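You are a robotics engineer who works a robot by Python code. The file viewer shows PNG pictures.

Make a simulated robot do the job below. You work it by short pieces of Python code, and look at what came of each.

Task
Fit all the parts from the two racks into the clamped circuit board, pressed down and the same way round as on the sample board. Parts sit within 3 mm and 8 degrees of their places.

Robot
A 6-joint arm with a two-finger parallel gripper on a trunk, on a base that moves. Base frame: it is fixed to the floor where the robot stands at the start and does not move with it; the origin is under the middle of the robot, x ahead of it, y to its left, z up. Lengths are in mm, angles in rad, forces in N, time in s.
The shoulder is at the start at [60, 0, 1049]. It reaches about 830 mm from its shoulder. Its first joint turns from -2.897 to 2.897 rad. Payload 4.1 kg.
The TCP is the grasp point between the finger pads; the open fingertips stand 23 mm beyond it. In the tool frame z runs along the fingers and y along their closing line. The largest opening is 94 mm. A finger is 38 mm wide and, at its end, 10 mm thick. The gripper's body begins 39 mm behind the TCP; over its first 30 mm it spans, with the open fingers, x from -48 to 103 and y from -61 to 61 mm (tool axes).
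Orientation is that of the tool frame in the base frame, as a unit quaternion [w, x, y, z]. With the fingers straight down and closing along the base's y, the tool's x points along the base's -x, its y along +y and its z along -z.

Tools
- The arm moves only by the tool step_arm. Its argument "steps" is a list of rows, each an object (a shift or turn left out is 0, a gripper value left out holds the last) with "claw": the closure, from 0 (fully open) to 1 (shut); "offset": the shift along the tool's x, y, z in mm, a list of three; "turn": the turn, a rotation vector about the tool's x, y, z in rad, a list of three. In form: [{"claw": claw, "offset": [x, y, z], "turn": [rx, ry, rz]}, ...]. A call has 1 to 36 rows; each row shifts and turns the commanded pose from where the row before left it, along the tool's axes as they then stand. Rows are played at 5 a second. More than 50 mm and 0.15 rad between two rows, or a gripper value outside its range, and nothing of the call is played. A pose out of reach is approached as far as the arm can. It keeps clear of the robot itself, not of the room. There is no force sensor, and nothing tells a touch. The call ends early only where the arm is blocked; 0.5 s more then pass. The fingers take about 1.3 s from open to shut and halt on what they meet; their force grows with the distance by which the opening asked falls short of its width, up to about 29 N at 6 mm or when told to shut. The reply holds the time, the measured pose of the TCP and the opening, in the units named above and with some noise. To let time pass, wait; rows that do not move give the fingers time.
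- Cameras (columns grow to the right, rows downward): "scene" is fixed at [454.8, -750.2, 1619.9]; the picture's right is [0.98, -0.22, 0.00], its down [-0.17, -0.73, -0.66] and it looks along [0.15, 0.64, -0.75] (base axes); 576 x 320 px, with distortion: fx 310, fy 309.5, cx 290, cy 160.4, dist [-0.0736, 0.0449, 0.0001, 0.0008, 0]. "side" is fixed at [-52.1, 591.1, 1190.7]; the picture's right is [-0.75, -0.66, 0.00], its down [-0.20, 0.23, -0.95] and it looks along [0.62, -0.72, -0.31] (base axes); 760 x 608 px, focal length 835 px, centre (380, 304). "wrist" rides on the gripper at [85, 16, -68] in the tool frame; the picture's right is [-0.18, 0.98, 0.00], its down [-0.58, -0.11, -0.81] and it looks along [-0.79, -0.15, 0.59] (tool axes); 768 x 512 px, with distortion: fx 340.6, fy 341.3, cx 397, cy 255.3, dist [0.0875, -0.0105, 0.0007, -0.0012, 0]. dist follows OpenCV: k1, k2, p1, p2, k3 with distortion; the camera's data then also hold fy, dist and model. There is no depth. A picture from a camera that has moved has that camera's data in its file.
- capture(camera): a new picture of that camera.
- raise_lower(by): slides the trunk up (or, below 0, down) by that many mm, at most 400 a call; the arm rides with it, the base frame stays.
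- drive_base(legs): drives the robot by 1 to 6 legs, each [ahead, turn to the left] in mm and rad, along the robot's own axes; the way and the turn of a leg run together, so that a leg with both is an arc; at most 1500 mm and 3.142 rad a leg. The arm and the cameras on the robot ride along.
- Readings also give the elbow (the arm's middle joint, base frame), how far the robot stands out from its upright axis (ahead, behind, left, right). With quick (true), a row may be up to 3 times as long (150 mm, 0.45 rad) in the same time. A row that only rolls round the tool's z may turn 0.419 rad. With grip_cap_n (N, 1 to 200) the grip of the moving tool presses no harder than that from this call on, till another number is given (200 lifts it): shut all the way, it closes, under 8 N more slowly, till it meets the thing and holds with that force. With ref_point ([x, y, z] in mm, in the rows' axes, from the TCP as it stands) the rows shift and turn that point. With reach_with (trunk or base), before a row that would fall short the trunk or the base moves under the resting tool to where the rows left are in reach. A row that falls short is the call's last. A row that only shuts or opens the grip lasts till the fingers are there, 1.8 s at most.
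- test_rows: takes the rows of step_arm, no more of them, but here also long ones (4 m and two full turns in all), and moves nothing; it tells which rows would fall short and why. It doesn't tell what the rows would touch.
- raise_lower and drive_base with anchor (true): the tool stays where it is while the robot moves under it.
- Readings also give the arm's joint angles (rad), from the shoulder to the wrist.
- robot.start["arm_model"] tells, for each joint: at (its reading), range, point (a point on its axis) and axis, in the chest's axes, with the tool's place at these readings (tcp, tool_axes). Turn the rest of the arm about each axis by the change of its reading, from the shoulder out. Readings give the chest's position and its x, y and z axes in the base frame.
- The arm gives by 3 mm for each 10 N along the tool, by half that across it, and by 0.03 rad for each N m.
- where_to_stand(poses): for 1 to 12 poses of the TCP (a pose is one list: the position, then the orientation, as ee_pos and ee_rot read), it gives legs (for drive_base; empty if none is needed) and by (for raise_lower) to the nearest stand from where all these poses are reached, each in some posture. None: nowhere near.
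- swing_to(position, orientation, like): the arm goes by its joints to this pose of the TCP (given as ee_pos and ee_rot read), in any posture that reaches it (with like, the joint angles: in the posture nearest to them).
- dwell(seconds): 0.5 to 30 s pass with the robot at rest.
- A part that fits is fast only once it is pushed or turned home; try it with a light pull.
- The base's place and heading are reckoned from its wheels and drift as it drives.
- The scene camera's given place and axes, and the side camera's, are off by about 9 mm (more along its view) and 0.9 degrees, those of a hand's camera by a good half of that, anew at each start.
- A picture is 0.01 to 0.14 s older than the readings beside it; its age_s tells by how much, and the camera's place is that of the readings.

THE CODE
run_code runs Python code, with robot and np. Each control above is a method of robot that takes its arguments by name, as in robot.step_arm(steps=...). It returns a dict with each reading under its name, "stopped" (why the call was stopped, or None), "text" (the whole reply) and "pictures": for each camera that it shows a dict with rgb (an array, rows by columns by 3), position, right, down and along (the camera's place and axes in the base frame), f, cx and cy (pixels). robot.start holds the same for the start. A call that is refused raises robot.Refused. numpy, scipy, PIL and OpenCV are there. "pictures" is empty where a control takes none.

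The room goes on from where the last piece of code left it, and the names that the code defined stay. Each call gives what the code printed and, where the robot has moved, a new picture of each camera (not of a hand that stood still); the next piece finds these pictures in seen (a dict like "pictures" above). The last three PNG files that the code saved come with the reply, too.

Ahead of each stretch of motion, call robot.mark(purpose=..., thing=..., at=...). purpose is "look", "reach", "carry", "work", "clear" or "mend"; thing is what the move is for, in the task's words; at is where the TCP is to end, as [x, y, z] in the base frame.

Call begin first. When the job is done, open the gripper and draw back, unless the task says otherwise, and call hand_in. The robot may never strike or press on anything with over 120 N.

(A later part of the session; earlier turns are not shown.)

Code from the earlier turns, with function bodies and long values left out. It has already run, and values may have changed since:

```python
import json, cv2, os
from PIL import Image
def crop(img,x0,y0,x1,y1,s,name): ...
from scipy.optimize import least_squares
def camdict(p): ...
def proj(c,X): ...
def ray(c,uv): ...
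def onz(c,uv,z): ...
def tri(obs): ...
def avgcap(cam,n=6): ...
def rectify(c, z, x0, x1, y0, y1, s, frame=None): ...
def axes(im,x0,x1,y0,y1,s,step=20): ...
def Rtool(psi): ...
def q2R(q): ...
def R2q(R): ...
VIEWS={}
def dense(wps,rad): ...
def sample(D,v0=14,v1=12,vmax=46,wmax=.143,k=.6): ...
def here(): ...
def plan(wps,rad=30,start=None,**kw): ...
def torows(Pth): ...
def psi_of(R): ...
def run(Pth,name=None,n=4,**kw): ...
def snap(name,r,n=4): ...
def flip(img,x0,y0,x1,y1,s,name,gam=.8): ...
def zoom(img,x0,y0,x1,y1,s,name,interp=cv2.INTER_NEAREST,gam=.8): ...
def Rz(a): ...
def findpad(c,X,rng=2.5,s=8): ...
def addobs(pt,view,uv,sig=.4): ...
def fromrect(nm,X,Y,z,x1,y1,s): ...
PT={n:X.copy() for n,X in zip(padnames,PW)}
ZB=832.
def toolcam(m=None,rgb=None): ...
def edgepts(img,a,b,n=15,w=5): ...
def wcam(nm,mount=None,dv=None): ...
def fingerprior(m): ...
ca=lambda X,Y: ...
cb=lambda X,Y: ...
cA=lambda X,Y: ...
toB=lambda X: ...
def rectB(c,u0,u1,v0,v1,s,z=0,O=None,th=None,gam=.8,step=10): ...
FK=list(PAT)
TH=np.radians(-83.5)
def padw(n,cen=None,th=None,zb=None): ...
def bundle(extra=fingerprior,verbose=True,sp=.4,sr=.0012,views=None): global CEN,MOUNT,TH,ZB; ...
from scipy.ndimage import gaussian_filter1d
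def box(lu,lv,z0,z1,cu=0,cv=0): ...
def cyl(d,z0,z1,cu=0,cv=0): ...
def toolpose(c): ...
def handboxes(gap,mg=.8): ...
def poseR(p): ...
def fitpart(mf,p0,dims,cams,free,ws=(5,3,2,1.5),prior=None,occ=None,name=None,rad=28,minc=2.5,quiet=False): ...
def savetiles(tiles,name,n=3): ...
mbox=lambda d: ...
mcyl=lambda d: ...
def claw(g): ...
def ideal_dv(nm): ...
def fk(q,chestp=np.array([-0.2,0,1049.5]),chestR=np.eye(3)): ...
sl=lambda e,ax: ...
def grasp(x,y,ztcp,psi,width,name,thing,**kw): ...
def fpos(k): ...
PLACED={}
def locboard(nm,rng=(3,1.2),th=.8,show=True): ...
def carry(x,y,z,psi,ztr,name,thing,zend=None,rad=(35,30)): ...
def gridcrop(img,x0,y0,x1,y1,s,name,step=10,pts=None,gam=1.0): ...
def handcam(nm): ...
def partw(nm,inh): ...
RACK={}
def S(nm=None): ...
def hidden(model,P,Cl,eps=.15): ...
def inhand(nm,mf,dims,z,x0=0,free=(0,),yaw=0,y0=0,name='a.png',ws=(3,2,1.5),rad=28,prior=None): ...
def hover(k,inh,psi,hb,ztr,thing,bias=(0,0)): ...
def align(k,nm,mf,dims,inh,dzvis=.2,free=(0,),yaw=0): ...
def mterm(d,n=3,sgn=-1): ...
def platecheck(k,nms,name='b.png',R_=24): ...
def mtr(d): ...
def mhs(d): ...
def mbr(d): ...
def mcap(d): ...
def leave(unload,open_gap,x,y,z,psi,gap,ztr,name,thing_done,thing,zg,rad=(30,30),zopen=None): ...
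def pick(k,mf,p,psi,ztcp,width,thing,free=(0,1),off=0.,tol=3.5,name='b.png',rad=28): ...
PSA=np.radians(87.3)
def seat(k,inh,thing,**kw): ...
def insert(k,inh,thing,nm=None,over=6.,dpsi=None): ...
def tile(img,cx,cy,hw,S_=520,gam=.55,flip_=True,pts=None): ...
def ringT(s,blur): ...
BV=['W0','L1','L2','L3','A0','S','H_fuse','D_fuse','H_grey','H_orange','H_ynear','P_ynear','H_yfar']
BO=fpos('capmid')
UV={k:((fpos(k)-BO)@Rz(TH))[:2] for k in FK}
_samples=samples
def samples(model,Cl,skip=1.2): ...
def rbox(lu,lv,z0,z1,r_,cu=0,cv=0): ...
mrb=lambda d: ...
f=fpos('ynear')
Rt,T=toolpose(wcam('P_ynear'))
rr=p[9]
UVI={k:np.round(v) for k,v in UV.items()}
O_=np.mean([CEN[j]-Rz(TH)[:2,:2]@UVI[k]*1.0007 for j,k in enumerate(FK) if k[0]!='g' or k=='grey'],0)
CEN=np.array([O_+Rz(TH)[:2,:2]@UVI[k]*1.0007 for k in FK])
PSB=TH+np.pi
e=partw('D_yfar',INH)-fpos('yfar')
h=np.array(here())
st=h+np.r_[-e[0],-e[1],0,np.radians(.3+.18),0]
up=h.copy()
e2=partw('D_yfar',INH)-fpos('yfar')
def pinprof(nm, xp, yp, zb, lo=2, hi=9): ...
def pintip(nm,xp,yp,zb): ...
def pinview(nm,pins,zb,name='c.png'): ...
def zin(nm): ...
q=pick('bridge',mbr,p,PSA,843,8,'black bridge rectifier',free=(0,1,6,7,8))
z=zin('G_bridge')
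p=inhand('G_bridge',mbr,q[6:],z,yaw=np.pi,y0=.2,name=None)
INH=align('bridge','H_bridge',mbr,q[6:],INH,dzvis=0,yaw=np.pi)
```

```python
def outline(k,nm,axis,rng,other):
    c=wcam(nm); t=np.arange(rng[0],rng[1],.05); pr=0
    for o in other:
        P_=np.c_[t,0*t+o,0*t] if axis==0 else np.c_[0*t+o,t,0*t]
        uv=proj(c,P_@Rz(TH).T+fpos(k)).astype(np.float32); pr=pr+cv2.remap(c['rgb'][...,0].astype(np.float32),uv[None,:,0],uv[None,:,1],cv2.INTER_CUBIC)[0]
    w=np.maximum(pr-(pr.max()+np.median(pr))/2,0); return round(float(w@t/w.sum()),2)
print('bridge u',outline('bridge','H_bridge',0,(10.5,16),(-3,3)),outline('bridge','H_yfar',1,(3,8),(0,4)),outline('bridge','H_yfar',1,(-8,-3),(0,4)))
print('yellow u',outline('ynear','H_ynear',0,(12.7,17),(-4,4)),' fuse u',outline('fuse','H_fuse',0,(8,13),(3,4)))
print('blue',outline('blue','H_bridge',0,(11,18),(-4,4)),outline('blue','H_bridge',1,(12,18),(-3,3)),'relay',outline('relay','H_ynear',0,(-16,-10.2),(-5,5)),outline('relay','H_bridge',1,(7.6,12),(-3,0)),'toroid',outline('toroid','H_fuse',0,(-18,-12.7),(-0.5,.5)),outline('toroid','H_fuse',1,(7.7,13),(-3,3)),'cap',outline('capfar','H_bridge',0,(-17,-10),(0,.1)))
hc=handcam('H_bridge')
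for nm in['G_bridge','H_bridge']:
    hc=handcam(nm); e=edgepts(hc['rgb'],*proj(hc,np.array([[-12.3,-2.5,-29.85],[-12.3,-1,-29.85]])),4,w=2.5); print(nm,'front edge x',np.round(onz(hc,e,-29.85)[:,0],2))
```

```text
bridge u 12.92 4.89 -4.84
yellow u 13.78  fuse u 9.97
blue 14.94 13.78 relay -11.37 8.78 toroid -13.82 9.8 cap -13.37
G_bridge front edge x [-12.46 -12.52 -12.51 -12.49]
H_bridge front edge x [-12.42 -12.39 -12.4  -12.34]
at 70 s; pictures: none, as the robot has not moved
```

```python
INH[0]=-.6
un=seat('bridge',INH,'black bridge rectifier')
p=RACK['blue']; p[3]=np.radians(-92.7)
r=leave(un,14,p[0]-.8,p[1]-1,885,PSA,36,897,'A_blue','black bridge rectifier','blue choke',846)
def mtr2(d): # base u,v,h ; coil u,v,top,r ; core u,v,top
    return [box(d[0],d[1],0,d[2])]+rbox(d[3],d[4],d[2],d[5],d[6])+[box(d[7],d[8],d[2],d[9])]
c=wcam('A_blue')
q=fitpart(mtr2,[p[0],p[1],812.1,p[3],0,0],[25,26,2.2,18.5,22,24.2,1.8,28,9.5,23.3],[c,wcam('A0'),S()],[0,1,2]+list(range(6,16)),name='a.png',ws=(3,2,1.5,1.5))
```

```text
rows 4 t 71.5 cmd [482.27 -45.95 855.62   1.69   1.  ] err [ 1.  -1.5 -1.4] rot err deg [ 0.    0.   -0.06] gap 6.9 stopped None
D_bridge pads 15 / 15 rms 0.05 TCP-cmd [ 0.63 -0.11 -2.02] sd [0.04 0.05 0.09] rot [-0.04  0.05 -0.12] | read-cmd [ 1.  -1.5 -1.4]
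 pins in? [ 0.11 -0.1   0.95]
rows 3 t 72.2 cmd [482.27 -45.95 848.12   1.69   1.  ] err [ 0.9 -1.5  6.1] rot err deg [-0.08 -0.09 -0.22] gap 6.9 stopped None
P_bridge pads 15 / 15 rms 0.06 TCP-cmd [ 0.48 -0.21  5.13] sd [0.04 0.05 0.1 ] rot [-0.03 -0.11 -0.14] | read-cmd [ 0.9 -1.5  6.1]
 pressed [ 0.04 -0.2   0.6 ]
rows 2 t 73.2 cmd [482.27 -45.95 854.73   1.69   0.85] err [ 1.3 -0.2 -1.1] rot err deg [-0.08 -0.09 -0.06] gap 14.0 stopped None
rows 9 t 75.5 cmd [566.83 205.83 885.     1.52   0.62] err [ 2.  -1.3 -1.4] rot err deg [ 0.09  0.24 -0.05] gap 36.1 stopped None
fit pos [567.51 206.78 812.31] yaw -92.70 tilt [0. 0.] dims [25.06 26.06  1.94 20.01 22.65 24.8   4.1  27.11  9.41 22.93] n [142, 143, 141] med res 0.30
at 75 s; pictures: scene, wrist, side, p.png, a.png
```

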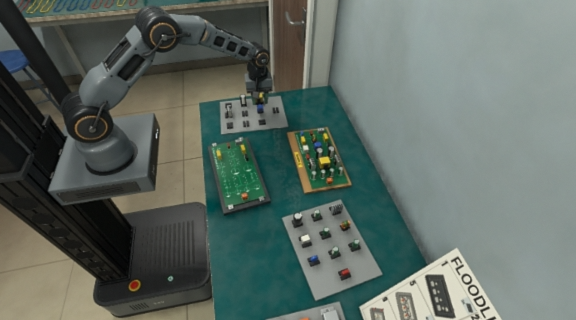

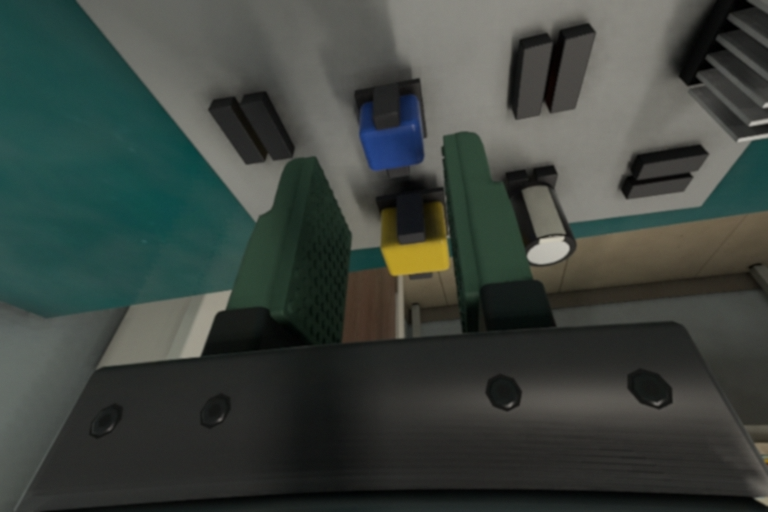

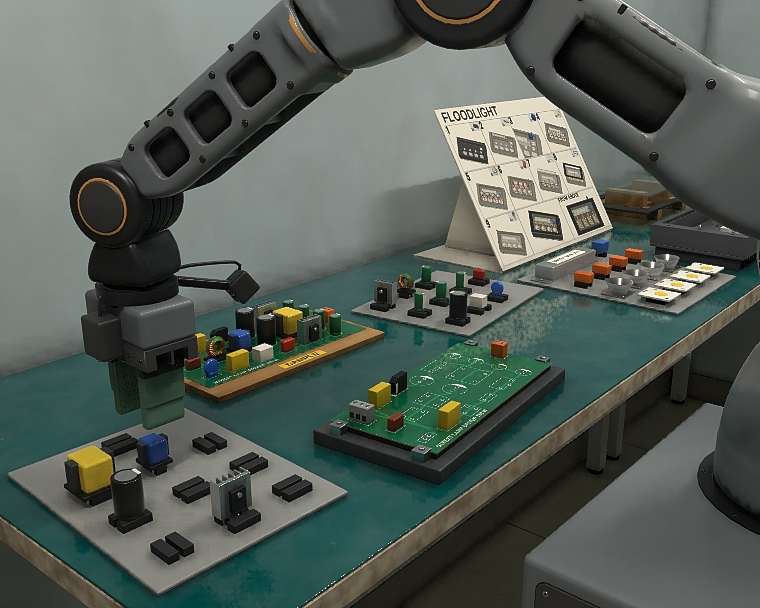

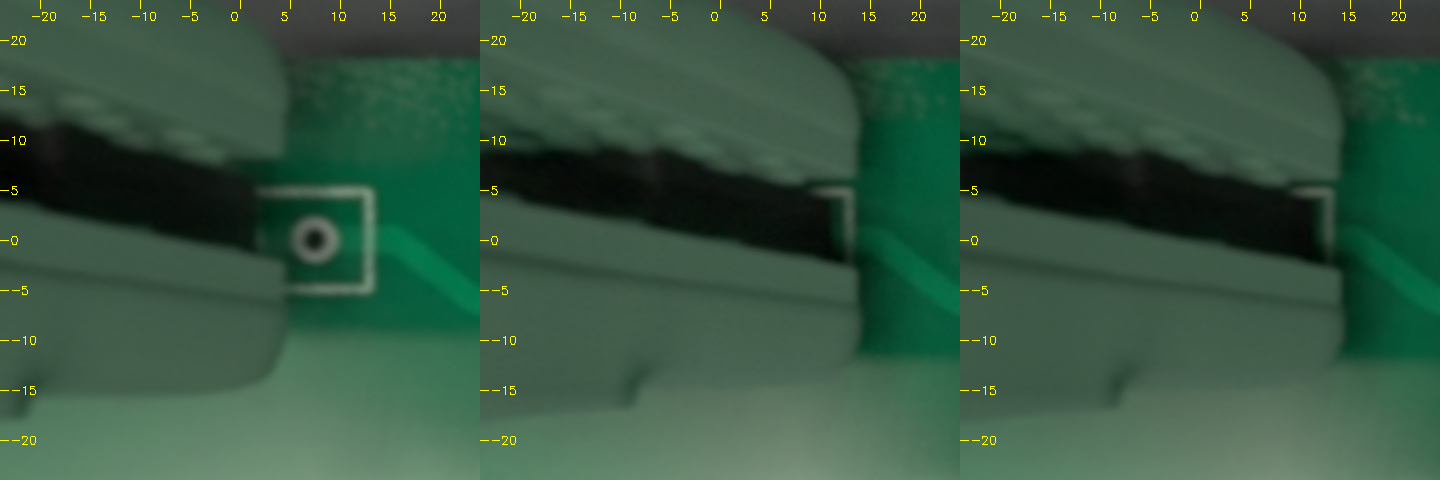

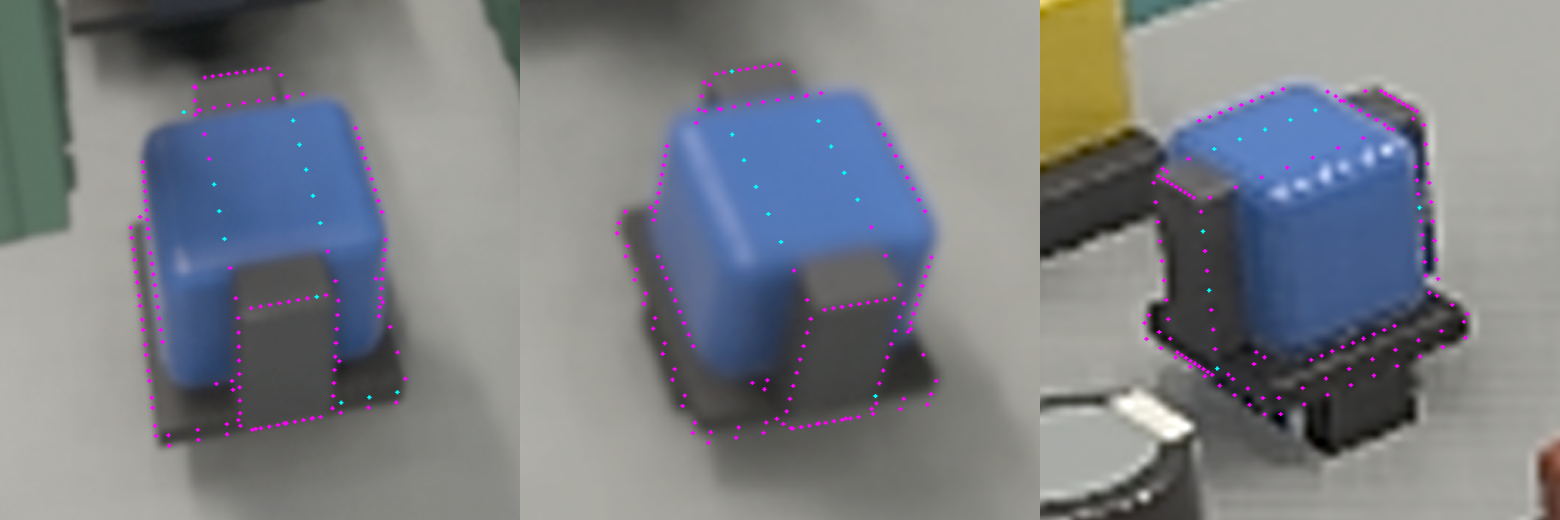

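```python
f=fpos('bridge'); qq=fitpart(mbr,[f[0],f[1],f[2]+.3,TH,0,0],[23.3,7.9,18.6,4.6],[S('A_blue'),wcam('P_bridge')],[0,1,2],ws=(2,1.5,1.5),name='c.png'); print('bridge',np.round((qq[:3]-f)@Rz(TH),2))
def mtr2(d):
    e=(d[7]-d[3])/2
    return [box(d[0],d[1],0,d[2])]+rbox(d[3],d[4],d[2],d[5],d[6])+[box(e+1,d[8],d[2],d[9],cu=s*(d[7]/2-e/2-.5)) for s in(-1,1)]
q=fitpart(mtr2,q[:6],[25,26,2.2,18.5,22,24.2,2.,27.5,9.5,23],[wcam('A_blue'),wcam('A0'),S()],[0,1,2,6,7,9,10,11,12,13,14,15],ws=(2,1.5,1.5),prior={9:.3,10:.3,12:.3}); DB=q[6:]
q=pick('blue',mtr2,q,PSA,846,22,'blue choke')
z=zin('G_blue'); p=inhand('G_blue',mtr2,DB,z,y0=.2,name=None); INH=np.array([p[0],.2,z]); print(INH)
r=hover('blue',INH,PSB,17,908,'blue choke',bias=(.9,.4))
INH=align('blue','H_blue',mtr2,DB,INH,dzvis=0)
inhand('H_blue',mtr2,DB,z,INH[0],y0=.2,free=(0,1,2,3),name='b.png')
```

```text
fit pos [482.54 -46.69 823.18] yaw -83.26 tilt [0. 0.] dims [23.3  7.9 18.6  4.6] n [95, 6] med res 0.20
bridge [ 0.08 -0.11  0.38]
fit pos [567.5  206.78 812.24] yaw -92.70 tilt [0. 0.] dims [25.06 26.03  2.2  20.49 22.82 24.97  4.65 27.32  9.29 23.25] n [155, 153, 155] med res 0.29
fit pos [567.58 207.11 811.39] yaw -92.70 tilt [0. 0.] dims [25.06 26.03  2.2  20.49 22.82 24.97  4.65 27.32  9.29 23.25] n [159] med res 0.27
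part - TCP [-0.65  0.93]
rows 5 t 77.2 cmd [566.18 206.76 846.     1.52   0.86] err [ 2.9 -1.2  1.1] rot err deg [ 0.09  0.24 -0.05] gap 22.0 stopped None
fit pos [ -0.63   0.2  -32.85] yaw 0.00 tilt [0. 0.] dims [25.06 26.03  2.2  20.49 22.82 24.97  4.65 27.32  9.29 23.25] n [95] med res 0.35
[ -0.62840007   0.2        -32.85      ]
rows 11 t 79.8 cmd [440.13 -51.28 872.65   1.69   0.86] err [ 1.9 -0.2 -1.3] rot err deg [-0.08 -0.09 -0.25] gap 21.9 stopped None
H_blue pads 6 / 6 rms 0.05 TCP-cmd [ 1.08  0.45 -1.65] sd [0.1  0.11 0.09] rot [-0.03 -0.   -0.46] | read-cmd [ 1.9 -0.2 -1.3]
part vs footprint [ 0.18  0.03 15.35]
H_blue pads 6 / 6 rms 0.05 TCP-cmd [ 1.08  0.45 -1.65] sd [0.1  0.11 0.09] rot [-0.03 -0.   -0.46] | read-cmd [ 1.9 -0.2 -1.3]
fit pos [ -0.7    0.2  -32.85] yaw 0.00 tilt [0. 0.] dims [25.06 26.03  2.2  20.49 22.82 24.97  4.65 27.32  9.29 23.25] n [93] med res 0.33
part vs footprint [ 0.19 -0.04 15.35]
fit pos [  1.53  -0.53 -34.69] yaw -1.23 tilt [0. 0.] dims [25.06 26.03  2.2  20.49 22.82 24.97  4.65 27.32  9.29 23.25] n [96] med res 0.29
at 80 s; pictures: scene, wrist, side, c.png, a.png, b.png
```

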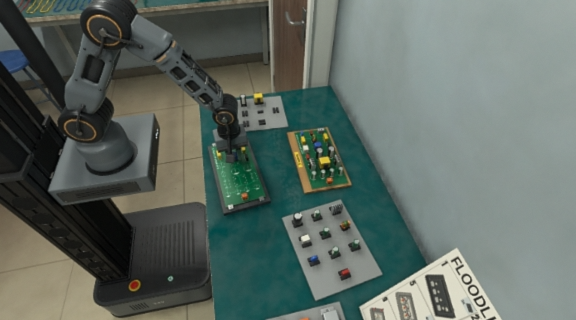

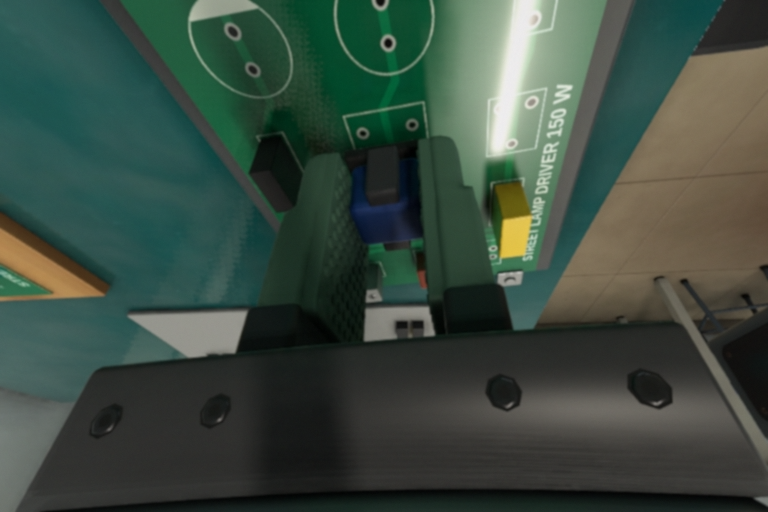

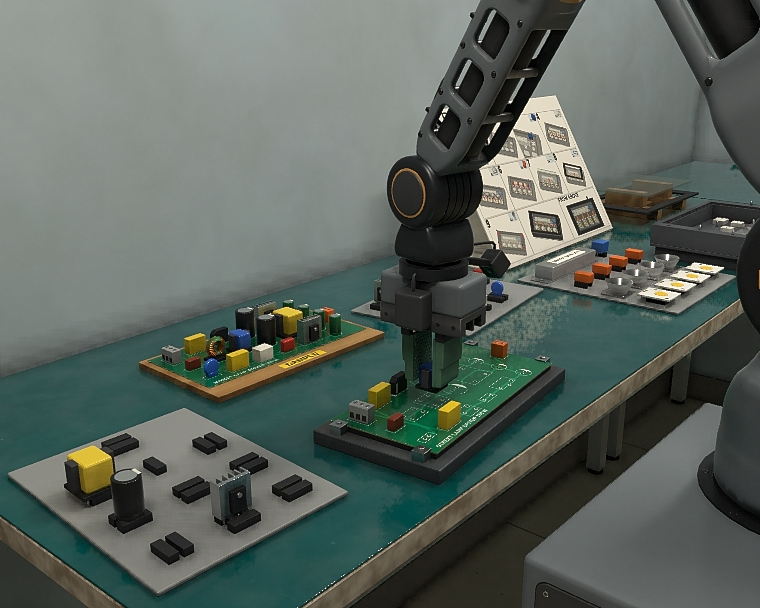

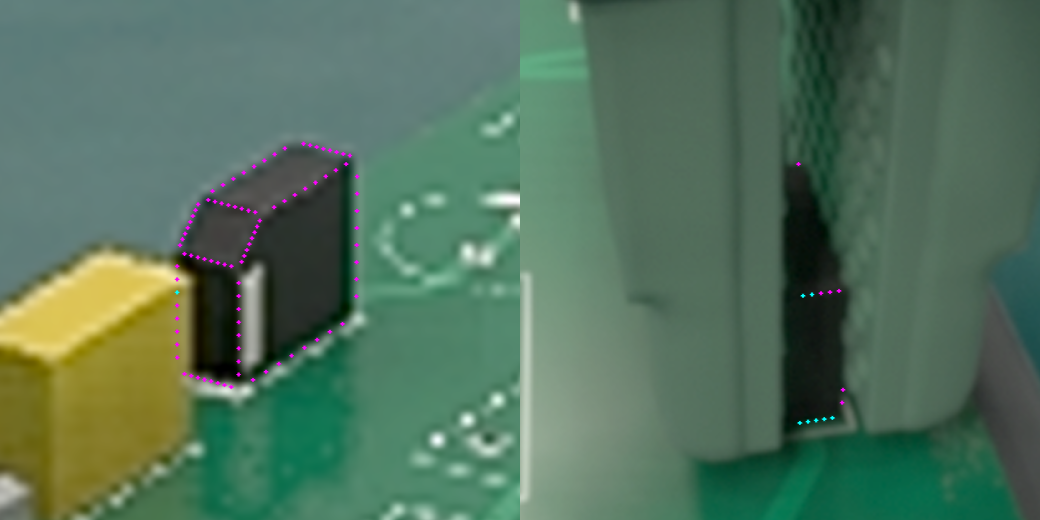

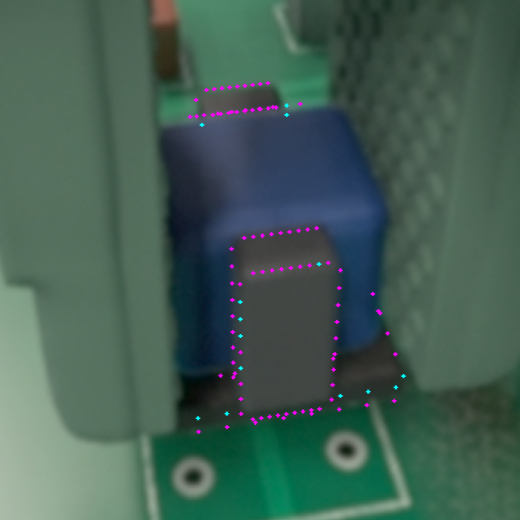

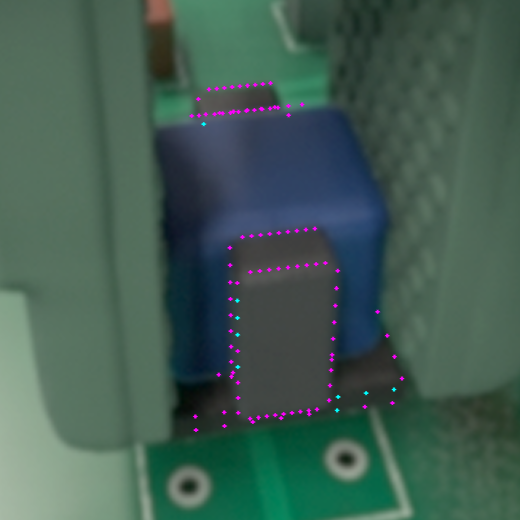

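```python
def twoview(nm,mf,dims,inh,yaw=0,free=(0,1,2),name='a.png',rad=28,ws=(2,1.5,1.5),extra=[]):
    c=wcam(nm); Rt,T=toolpose(c); F=Rt@Rtool(0).T   # hand frame -> world
    sc=dict(wcam('S'),rgb=avgcap('side',8)[0]['rgb']); sc['R']=sc['R']@F; sc['C']=(sc['C']-T)@F
    g=c['gap']/2+.6; sg=np.cos(yaw)
    occ=[('o',)+box(39,11,-inh[2]-23.6,80,cu=-inh[0]*sg,cv=s*(g+5))[1:] for s in(-1,1)]+extra
    return fitpart(mf,list(inh)+[yaw,0,0],dims,[handcam(nm),sc],free,ws=ws,name=name,rad=rad,occ=occ)
p=twoview('H_blue',mtr2,DB,INH)
p=twoview('H_blue',mtr2,DB,INH,free=(0,1,2,4,5),name='b.png')
Sa=avgcap('side',8)[0]; u0=proj(wcam('S'),partw('H_blue',INH)); pins=np.array([[a,b_,-6] for a in(-7.5,7.5) for b_ in(-9,9)])@Rz(TH).T+partw('H_blue',INH)
Image.fromarray(tile(Sa['rgb'],*u0,25,900,.55,False,proj(wcam('S'),pins))).save('c.png')
```

```text
fit pos [ -0.7    0.16 -32.82] yaw 0.00 tilt [0. 0.] dims [25.06 26.03  2.2  20.49 22.82 24.97  4.65 27.32  9.29 23.25] n [93, 100] med res 0.30
fit pos [ -1.17   0.1  -32.7 ] yaw 0.00 tilt [-0.15  1.54] dims [25.06 26.03  2.2  20.49 22.82 24.97  4.65 27.32  9.29 23.25] n [93, 90] med res 0.22
at 80 s; pictures: a.png, b.png, c.png
```

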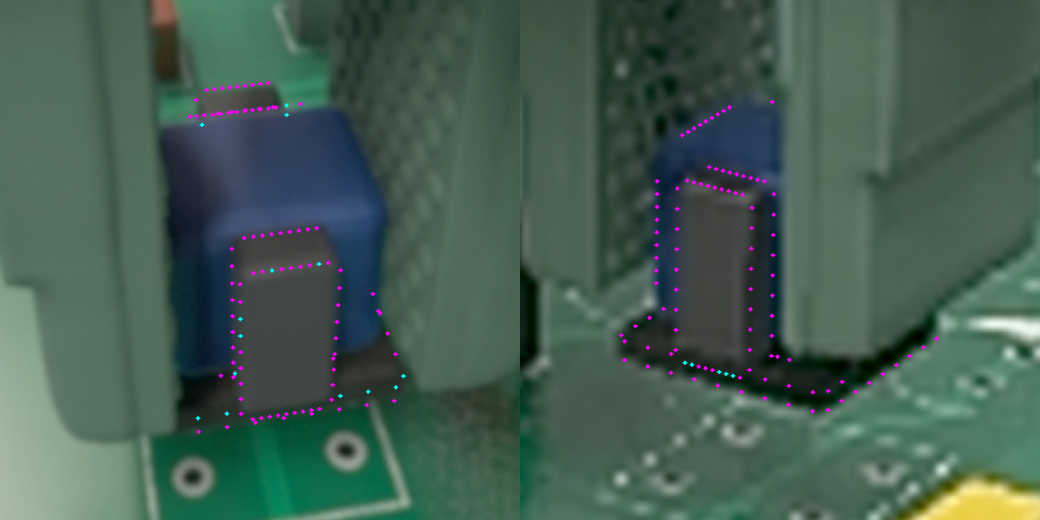

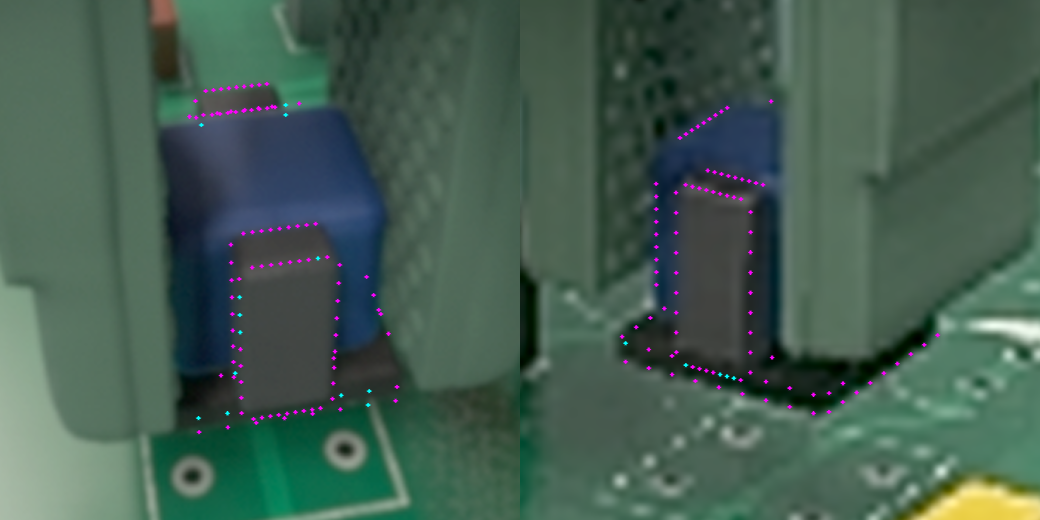

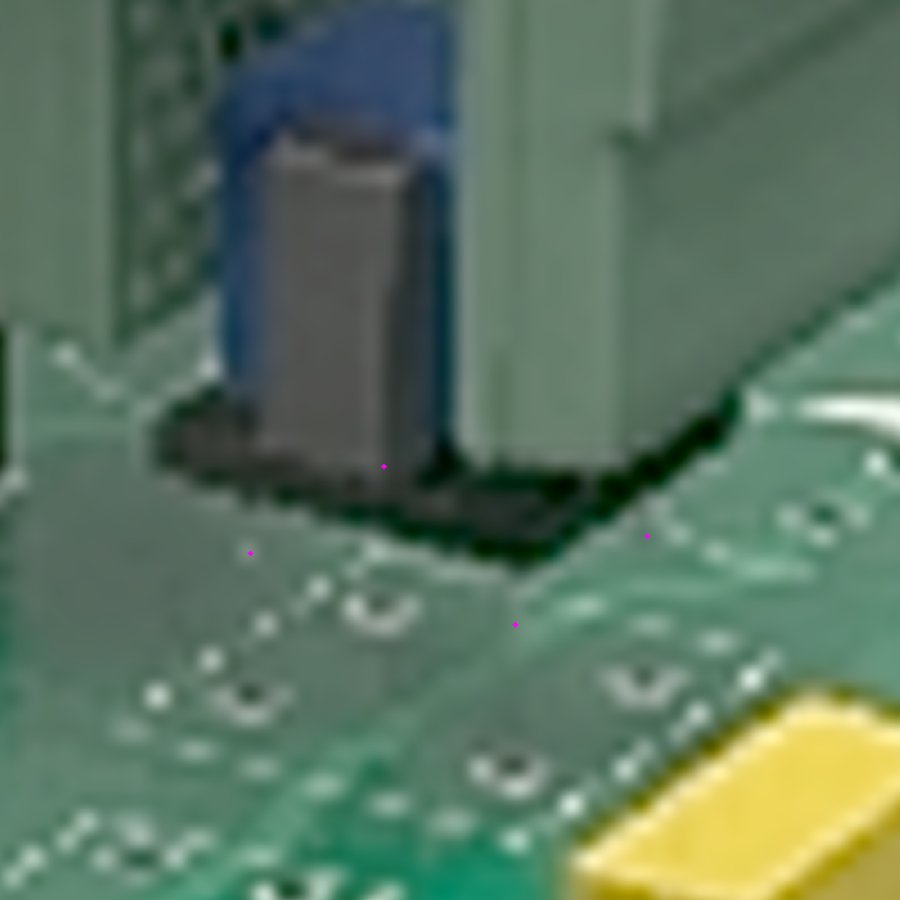

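```python
INH=np.array([-.8,.16,-32.85])
un=seat('blue',INH,'blue choke')
p=RACK['capfar']; p[3]=np.radians(-92.7)
r=leave(un,28,p[0]-.8,p[1]-.8,893,PSA,38,905,'A_capfar','blue choke','big black capacitor',857)
def mcap2(d): # dia, height, disc dia, stripe width, corner radius
    R_=d[0]/2; w=d[3]/2
    return [cyl(d[0],0.5,d[1]-.5),cyl(d[2],d[1]-.1,d[1]+.1)]+[('l',(R_+.1,s*w,2),(R_+.1,s*w,d[1]-2)) for s in(-1,1)]
q=fitpart(mcap2,[p[0],p[1],812.1,p[3],0,0],[24.6,36,18.6,10],[wcam('A_capfar'),wcam('A0'),S()],[0,1,2,3,6,7,8,9],name='a.png',rad=32)
Image.fromarray(tile(VIEWS['A_capfar']['rgb'],*proj(wcam('A_capfar'),q[:3]+[0,0,22]),70,900,.65)).save('b.png')
```

```text
rows 5 t 81.2 cmd [439.9  -51.14 858.8    1.7    0.86] err [ 1.1 -1.4  2.9] rot err deg [-0.08 -0.09 -0.39] gap 21.9 stopped None
D_blue pads 6 / 6 rms 0.03 TCP-cmd [1.01 0.38 1.73] sd [0.06 0.08 0.08] rot [-0.14  0.03 -0.48] | read-cmd [ 1.1 -1.4  2.9]
 pins in? [-0.08 -0.13  4.88]
rows 3 t 81.9 cmd [439.9  -51.14 851.3    1.7    0.86] err [ 1.8 -0.4  5.9] rot err deg [-0.16 -0.01 -0.39] gap 21.9 stopped None
P_blue pads 8 / 8 rms 0.05 TCP-cmd [1.1  0.36 5.02] sd [0.05 0.05 0.06] rot [-0.07  0.11 -0.46] | read-cmd [ 1.8 -0.4  5.9]
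 pressed [-0.05 -0.11  0.67]
rows 2 t 82.8 cmd [439.9  -51.14 857.97   1.7    0.7 ] err [ 0.8  0.2 -0.2] rot err deg [-0.09  0.08  0.19] gap 28.0 stopped None
rows 10 t 85.4 cmd [507.15 270.67 893.     1.52   0.6 ] err [ 1.2 -0.8  1. ] rot err deg [ 0.24 -0.09 -0.14] gap 37.9 stopped None
fit pos [508.45 271.38 811.61] yaw -93.91 tilt [0. 0.] dims [24.37 36.26 18.54 11.93] n [118, 127, 124] med res 0.30
at 85 s; pictures: scene, wrist, side, p.png, a.png, b.png
```

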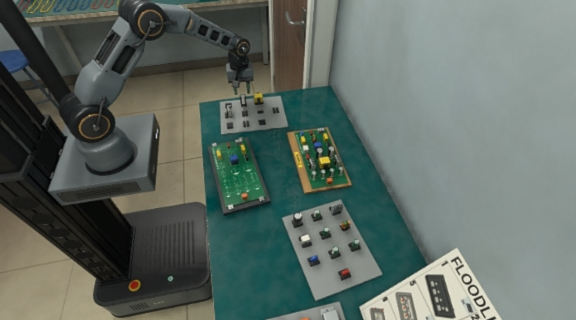

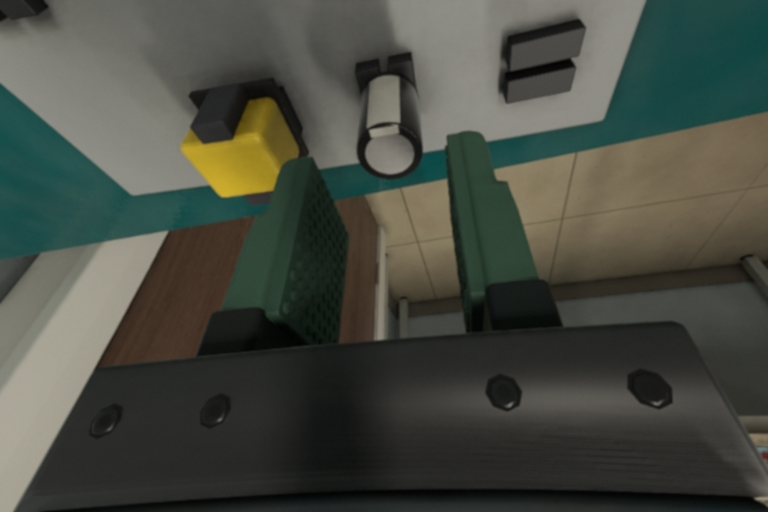

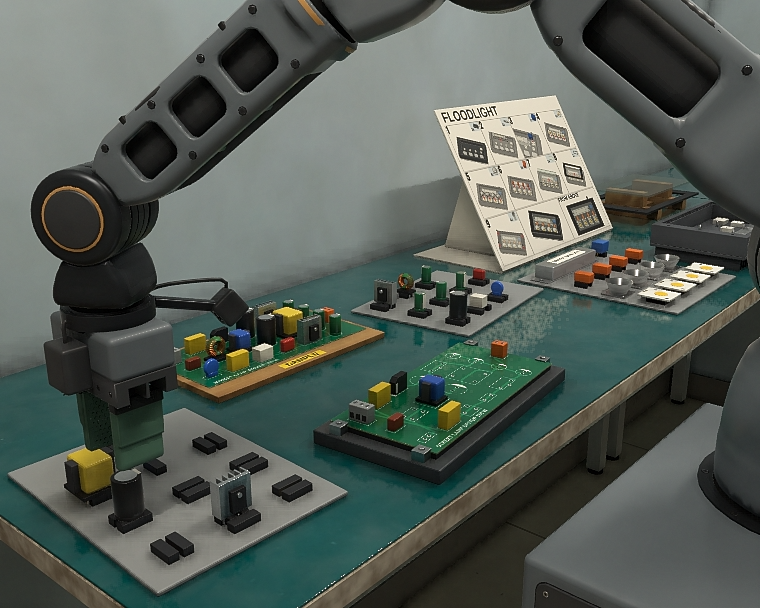

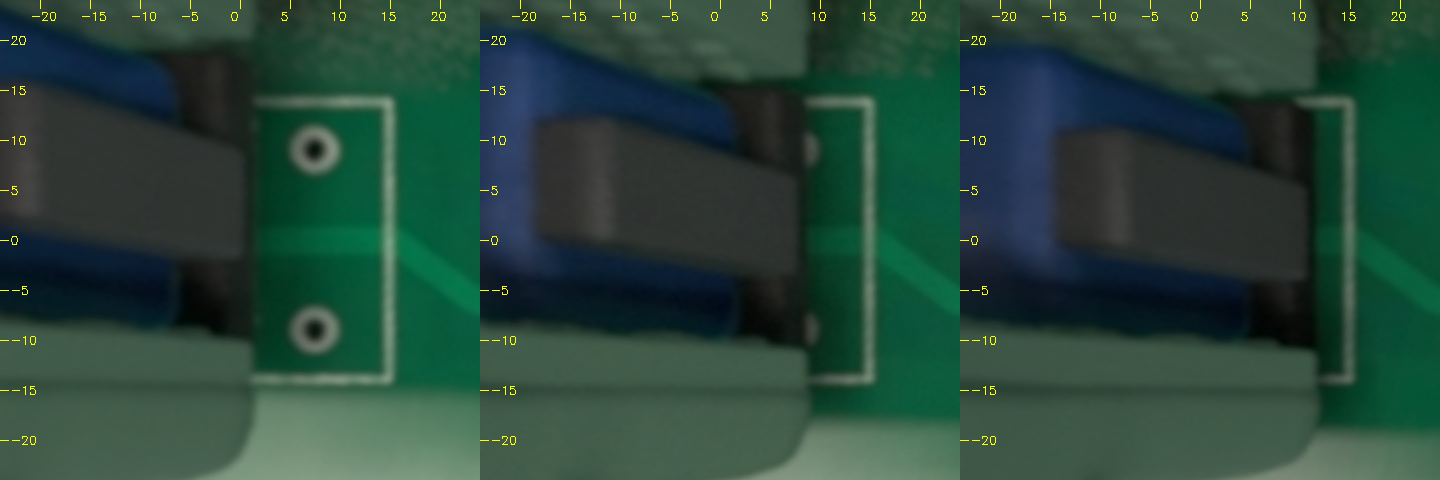

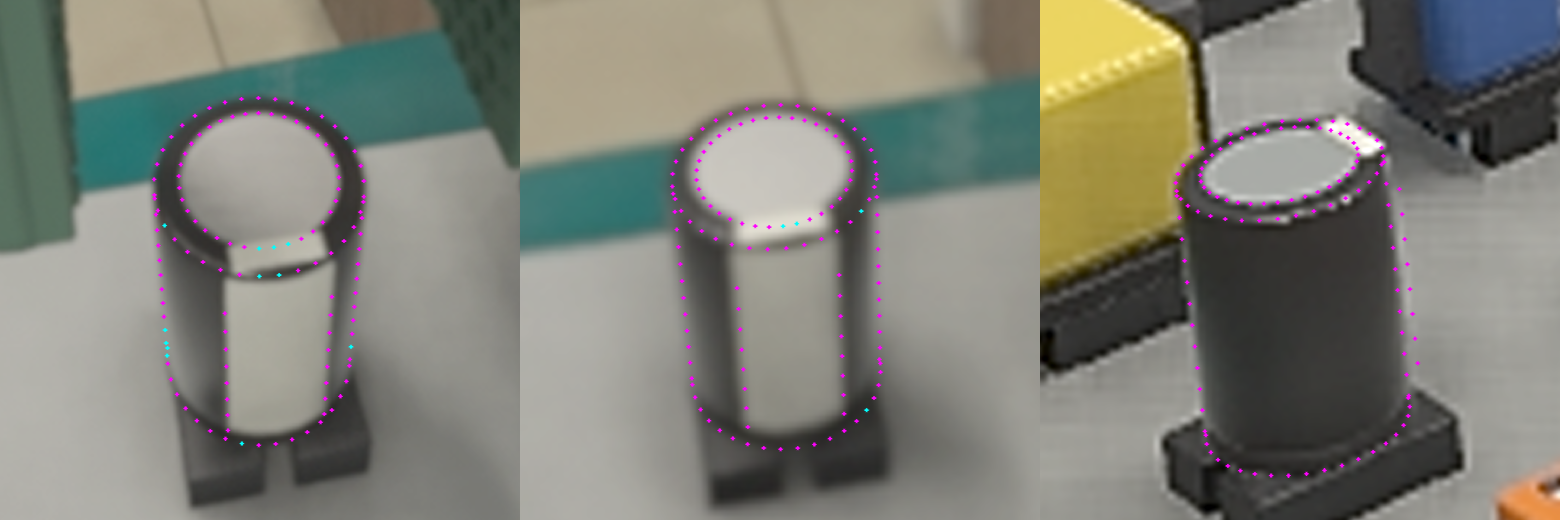

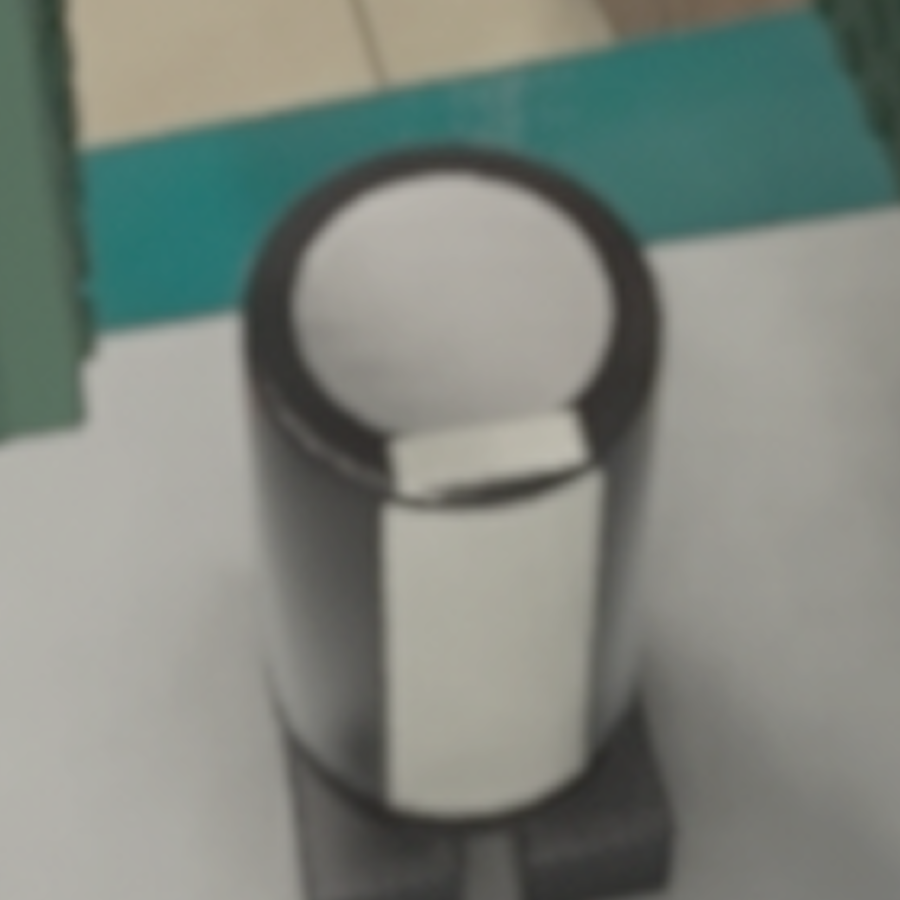

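```python
Sa=dict(wcam('S'),rgb=avgcap('side',8)[0]['rgb']); f=fpos('blue')
qq=fitpart(mtr2,[f[0],f[1],f[2]+.5,TH,0,0],DB,[Sa,wcam('P_blue')],[0,1,2],ws=(2,1.5,1.5)); print('blue on board',np.round((qq[:3]-f)@Rz(TH),2)); T_=fitpart.tiles
# sample board frame from its outline corners
SP=np.array([PT['s_oo1'],PT['s_oo2'],PT['s_hp'],PT['s_t'],PT['s_b']]); SU=np.array([[121.35,-4.85],[106.65,-4.85],[43,-44.5],[63.85,-12.85],[-24.1,-7.85]]); print(np.round(SP,1))
s=least_squares(lambda x:(SU@Rz(x[2])[:2,:2].T+x[:2]-SP[:,:2]).ravel(),[730,-77,-1.6]); SO=np.r_[s.x[:2],SP[:,2].mean()]; STH=s.x[2]; print(SO,np.degrees(STH),np.round(s.fun,1))
spos=lambda k:SO+Rz(STH)@np.r_[UVI[k],0]
f=spos('blue'); qq=fitpart(mtr2,[f[0],f[1],f[2]+.5,STH,0,0],DB,[Sa,wcam('L2'),wcam('L3')],[0,1,2],ws=(2,1.5,1.5)); print('blue on sample',np.round((qq[:3]-f)@Rz(STH),2)); T_+=fitpart.tiles
savetiles(T_,'c.png')
def mcap2(d):
    R_=d[0]/2; w=d[3]/2; x=np.sqrt((R_+.15)**2-w*w)
    return [cyl(d[0],0.5,d[1]-.5),cyl(d[2],d[1]-.1,d[1]+.1)]+[('l',(x,s*w,2),(x,s*w,d[1]-2)) for s in(-1,1)]
q=fitpart(mcap2,q[:6],[24.6,36,18.6,12],[wcam('A_capfar'),wcam('A0'),S()],[0,1,2,3,6,7,8,9],rad=32); DC=q[6:]
q=pick('capfar',mcap2,q,PSA,856,25,'big black capacitor',free=(0,1,3),name=None)
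z=zin('G_capfar'); p=inhand('G_capfar',mcap2,DC,z,y0=.2,yaw=np.pi,free=(0,3),name=None); INH=np.array([p[0],.2,z]); print(INH)
r=hover('capfar',INH,PSB,20,922,'big black capacitor',bias=(.9,.4))
p=twoview('H_capfar',mcap2,DC,INH,yaw=np.pi,free=(0,1,2,3),rad=32)
p2=twoview('H_capfar',mcap2,DC,INH,yaw=np.pi,free=(0,1,2,3,4,5),rad=32,name='b.png')
```

```text
fit pos [440.84 -51.44 823.43] yaw -83.26 tilt [0. 0.] dims [25.06 26.03  2.2  20.49 22.82 24.97  4.65 27.32  9.29 23.25] n [154, 89] med res 0.30
blue on board [-0.09 -0.06  0.63]
[[ 723.5 -197.1  808. ]
 [ 724.2 -181.7  807. ]
 [ 684.4 -116.8  806.7]
 [ 716.4 -139.   808.1]
 [ 723.5  -49.3  806. ]]
[730.49340638 -74.92155737 807.17915025] -91.0230176919112 [-0.1  0.9 -0.5  0.3  0.8 -0.3  0.1  0.5 -0.4 -1.4]
fit pos [735.48 -36.43 809.84] yaw -91.02 tilt [0. 0.] dims [25.06 26.03  2.2  20.49 22.82 24.97  4.65 27.32  9.29 23.25] n [154, 147, 132] med res 0.35
blue on sample [ 0.42 -1.71  2.66]
fit pos [508.46 271.35 811.58] yaw -92.17 tilt [0. 0.] dims [24.42 36.26 18.56 12.25] n [123, 127, 124] med res 0.30
fit pos [508.25 270.45 812.8 ] yaw -92.01 tilt [0. 0.] dims [24.42 36.26 18.56 12.25] n [124] med res 0.33
part - TCP [ 0.05 -0.39]
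rows 5 t 87.1 cmd [507.2  270.28 856.     1.52   0.83] err [ 0.3 -2.   0.5] rot err deg [ 0.24 -0.09 -0.14] gap 23.4 stopped None
fit pos [ -0.48   0.2  -42.85] yaw 180.18 tilt [0. 0.] dims [24.42 36.26 18.56 12.25] n [93] med res 0.34
[ -0.47673197   0.2        -42.85      ]
rows 12 t 89.9 cmd [480.5  -85.96 885.65   1.69   0.83] err [ 0.9 -1.  -1. ] rot err deg [-0.17  0.15 -0.09] gap 23.5 stopped None
H_capfar pads 10 / 10 rms 0.06 TCP-cmd [ 1.1  -0.52 -1.6 ] sd [0.1  0.09 0.15] rot [-0.19  0.24 -0.21] | read-cmd [ 0.9 -1.  -1. ]
part vs footprint [ 0.02 -1.06 18.4 ]
fit pos [  0.61   0.14 -43.67] yaw 180.93 tilt [0. 0.] dims [24.42 36.26 18.56 12.25] n [99, 69] med res 0.18
fit pos [  0.65  -0.   -43.66] yaw 180.64 tilt [0.29 0.08] dims [24.42 36.26 18.56 12.25] n [100, 69] med res 0.17
at 90 s; pictures: scene, wrist, side, c.png, a.png, b.png
```

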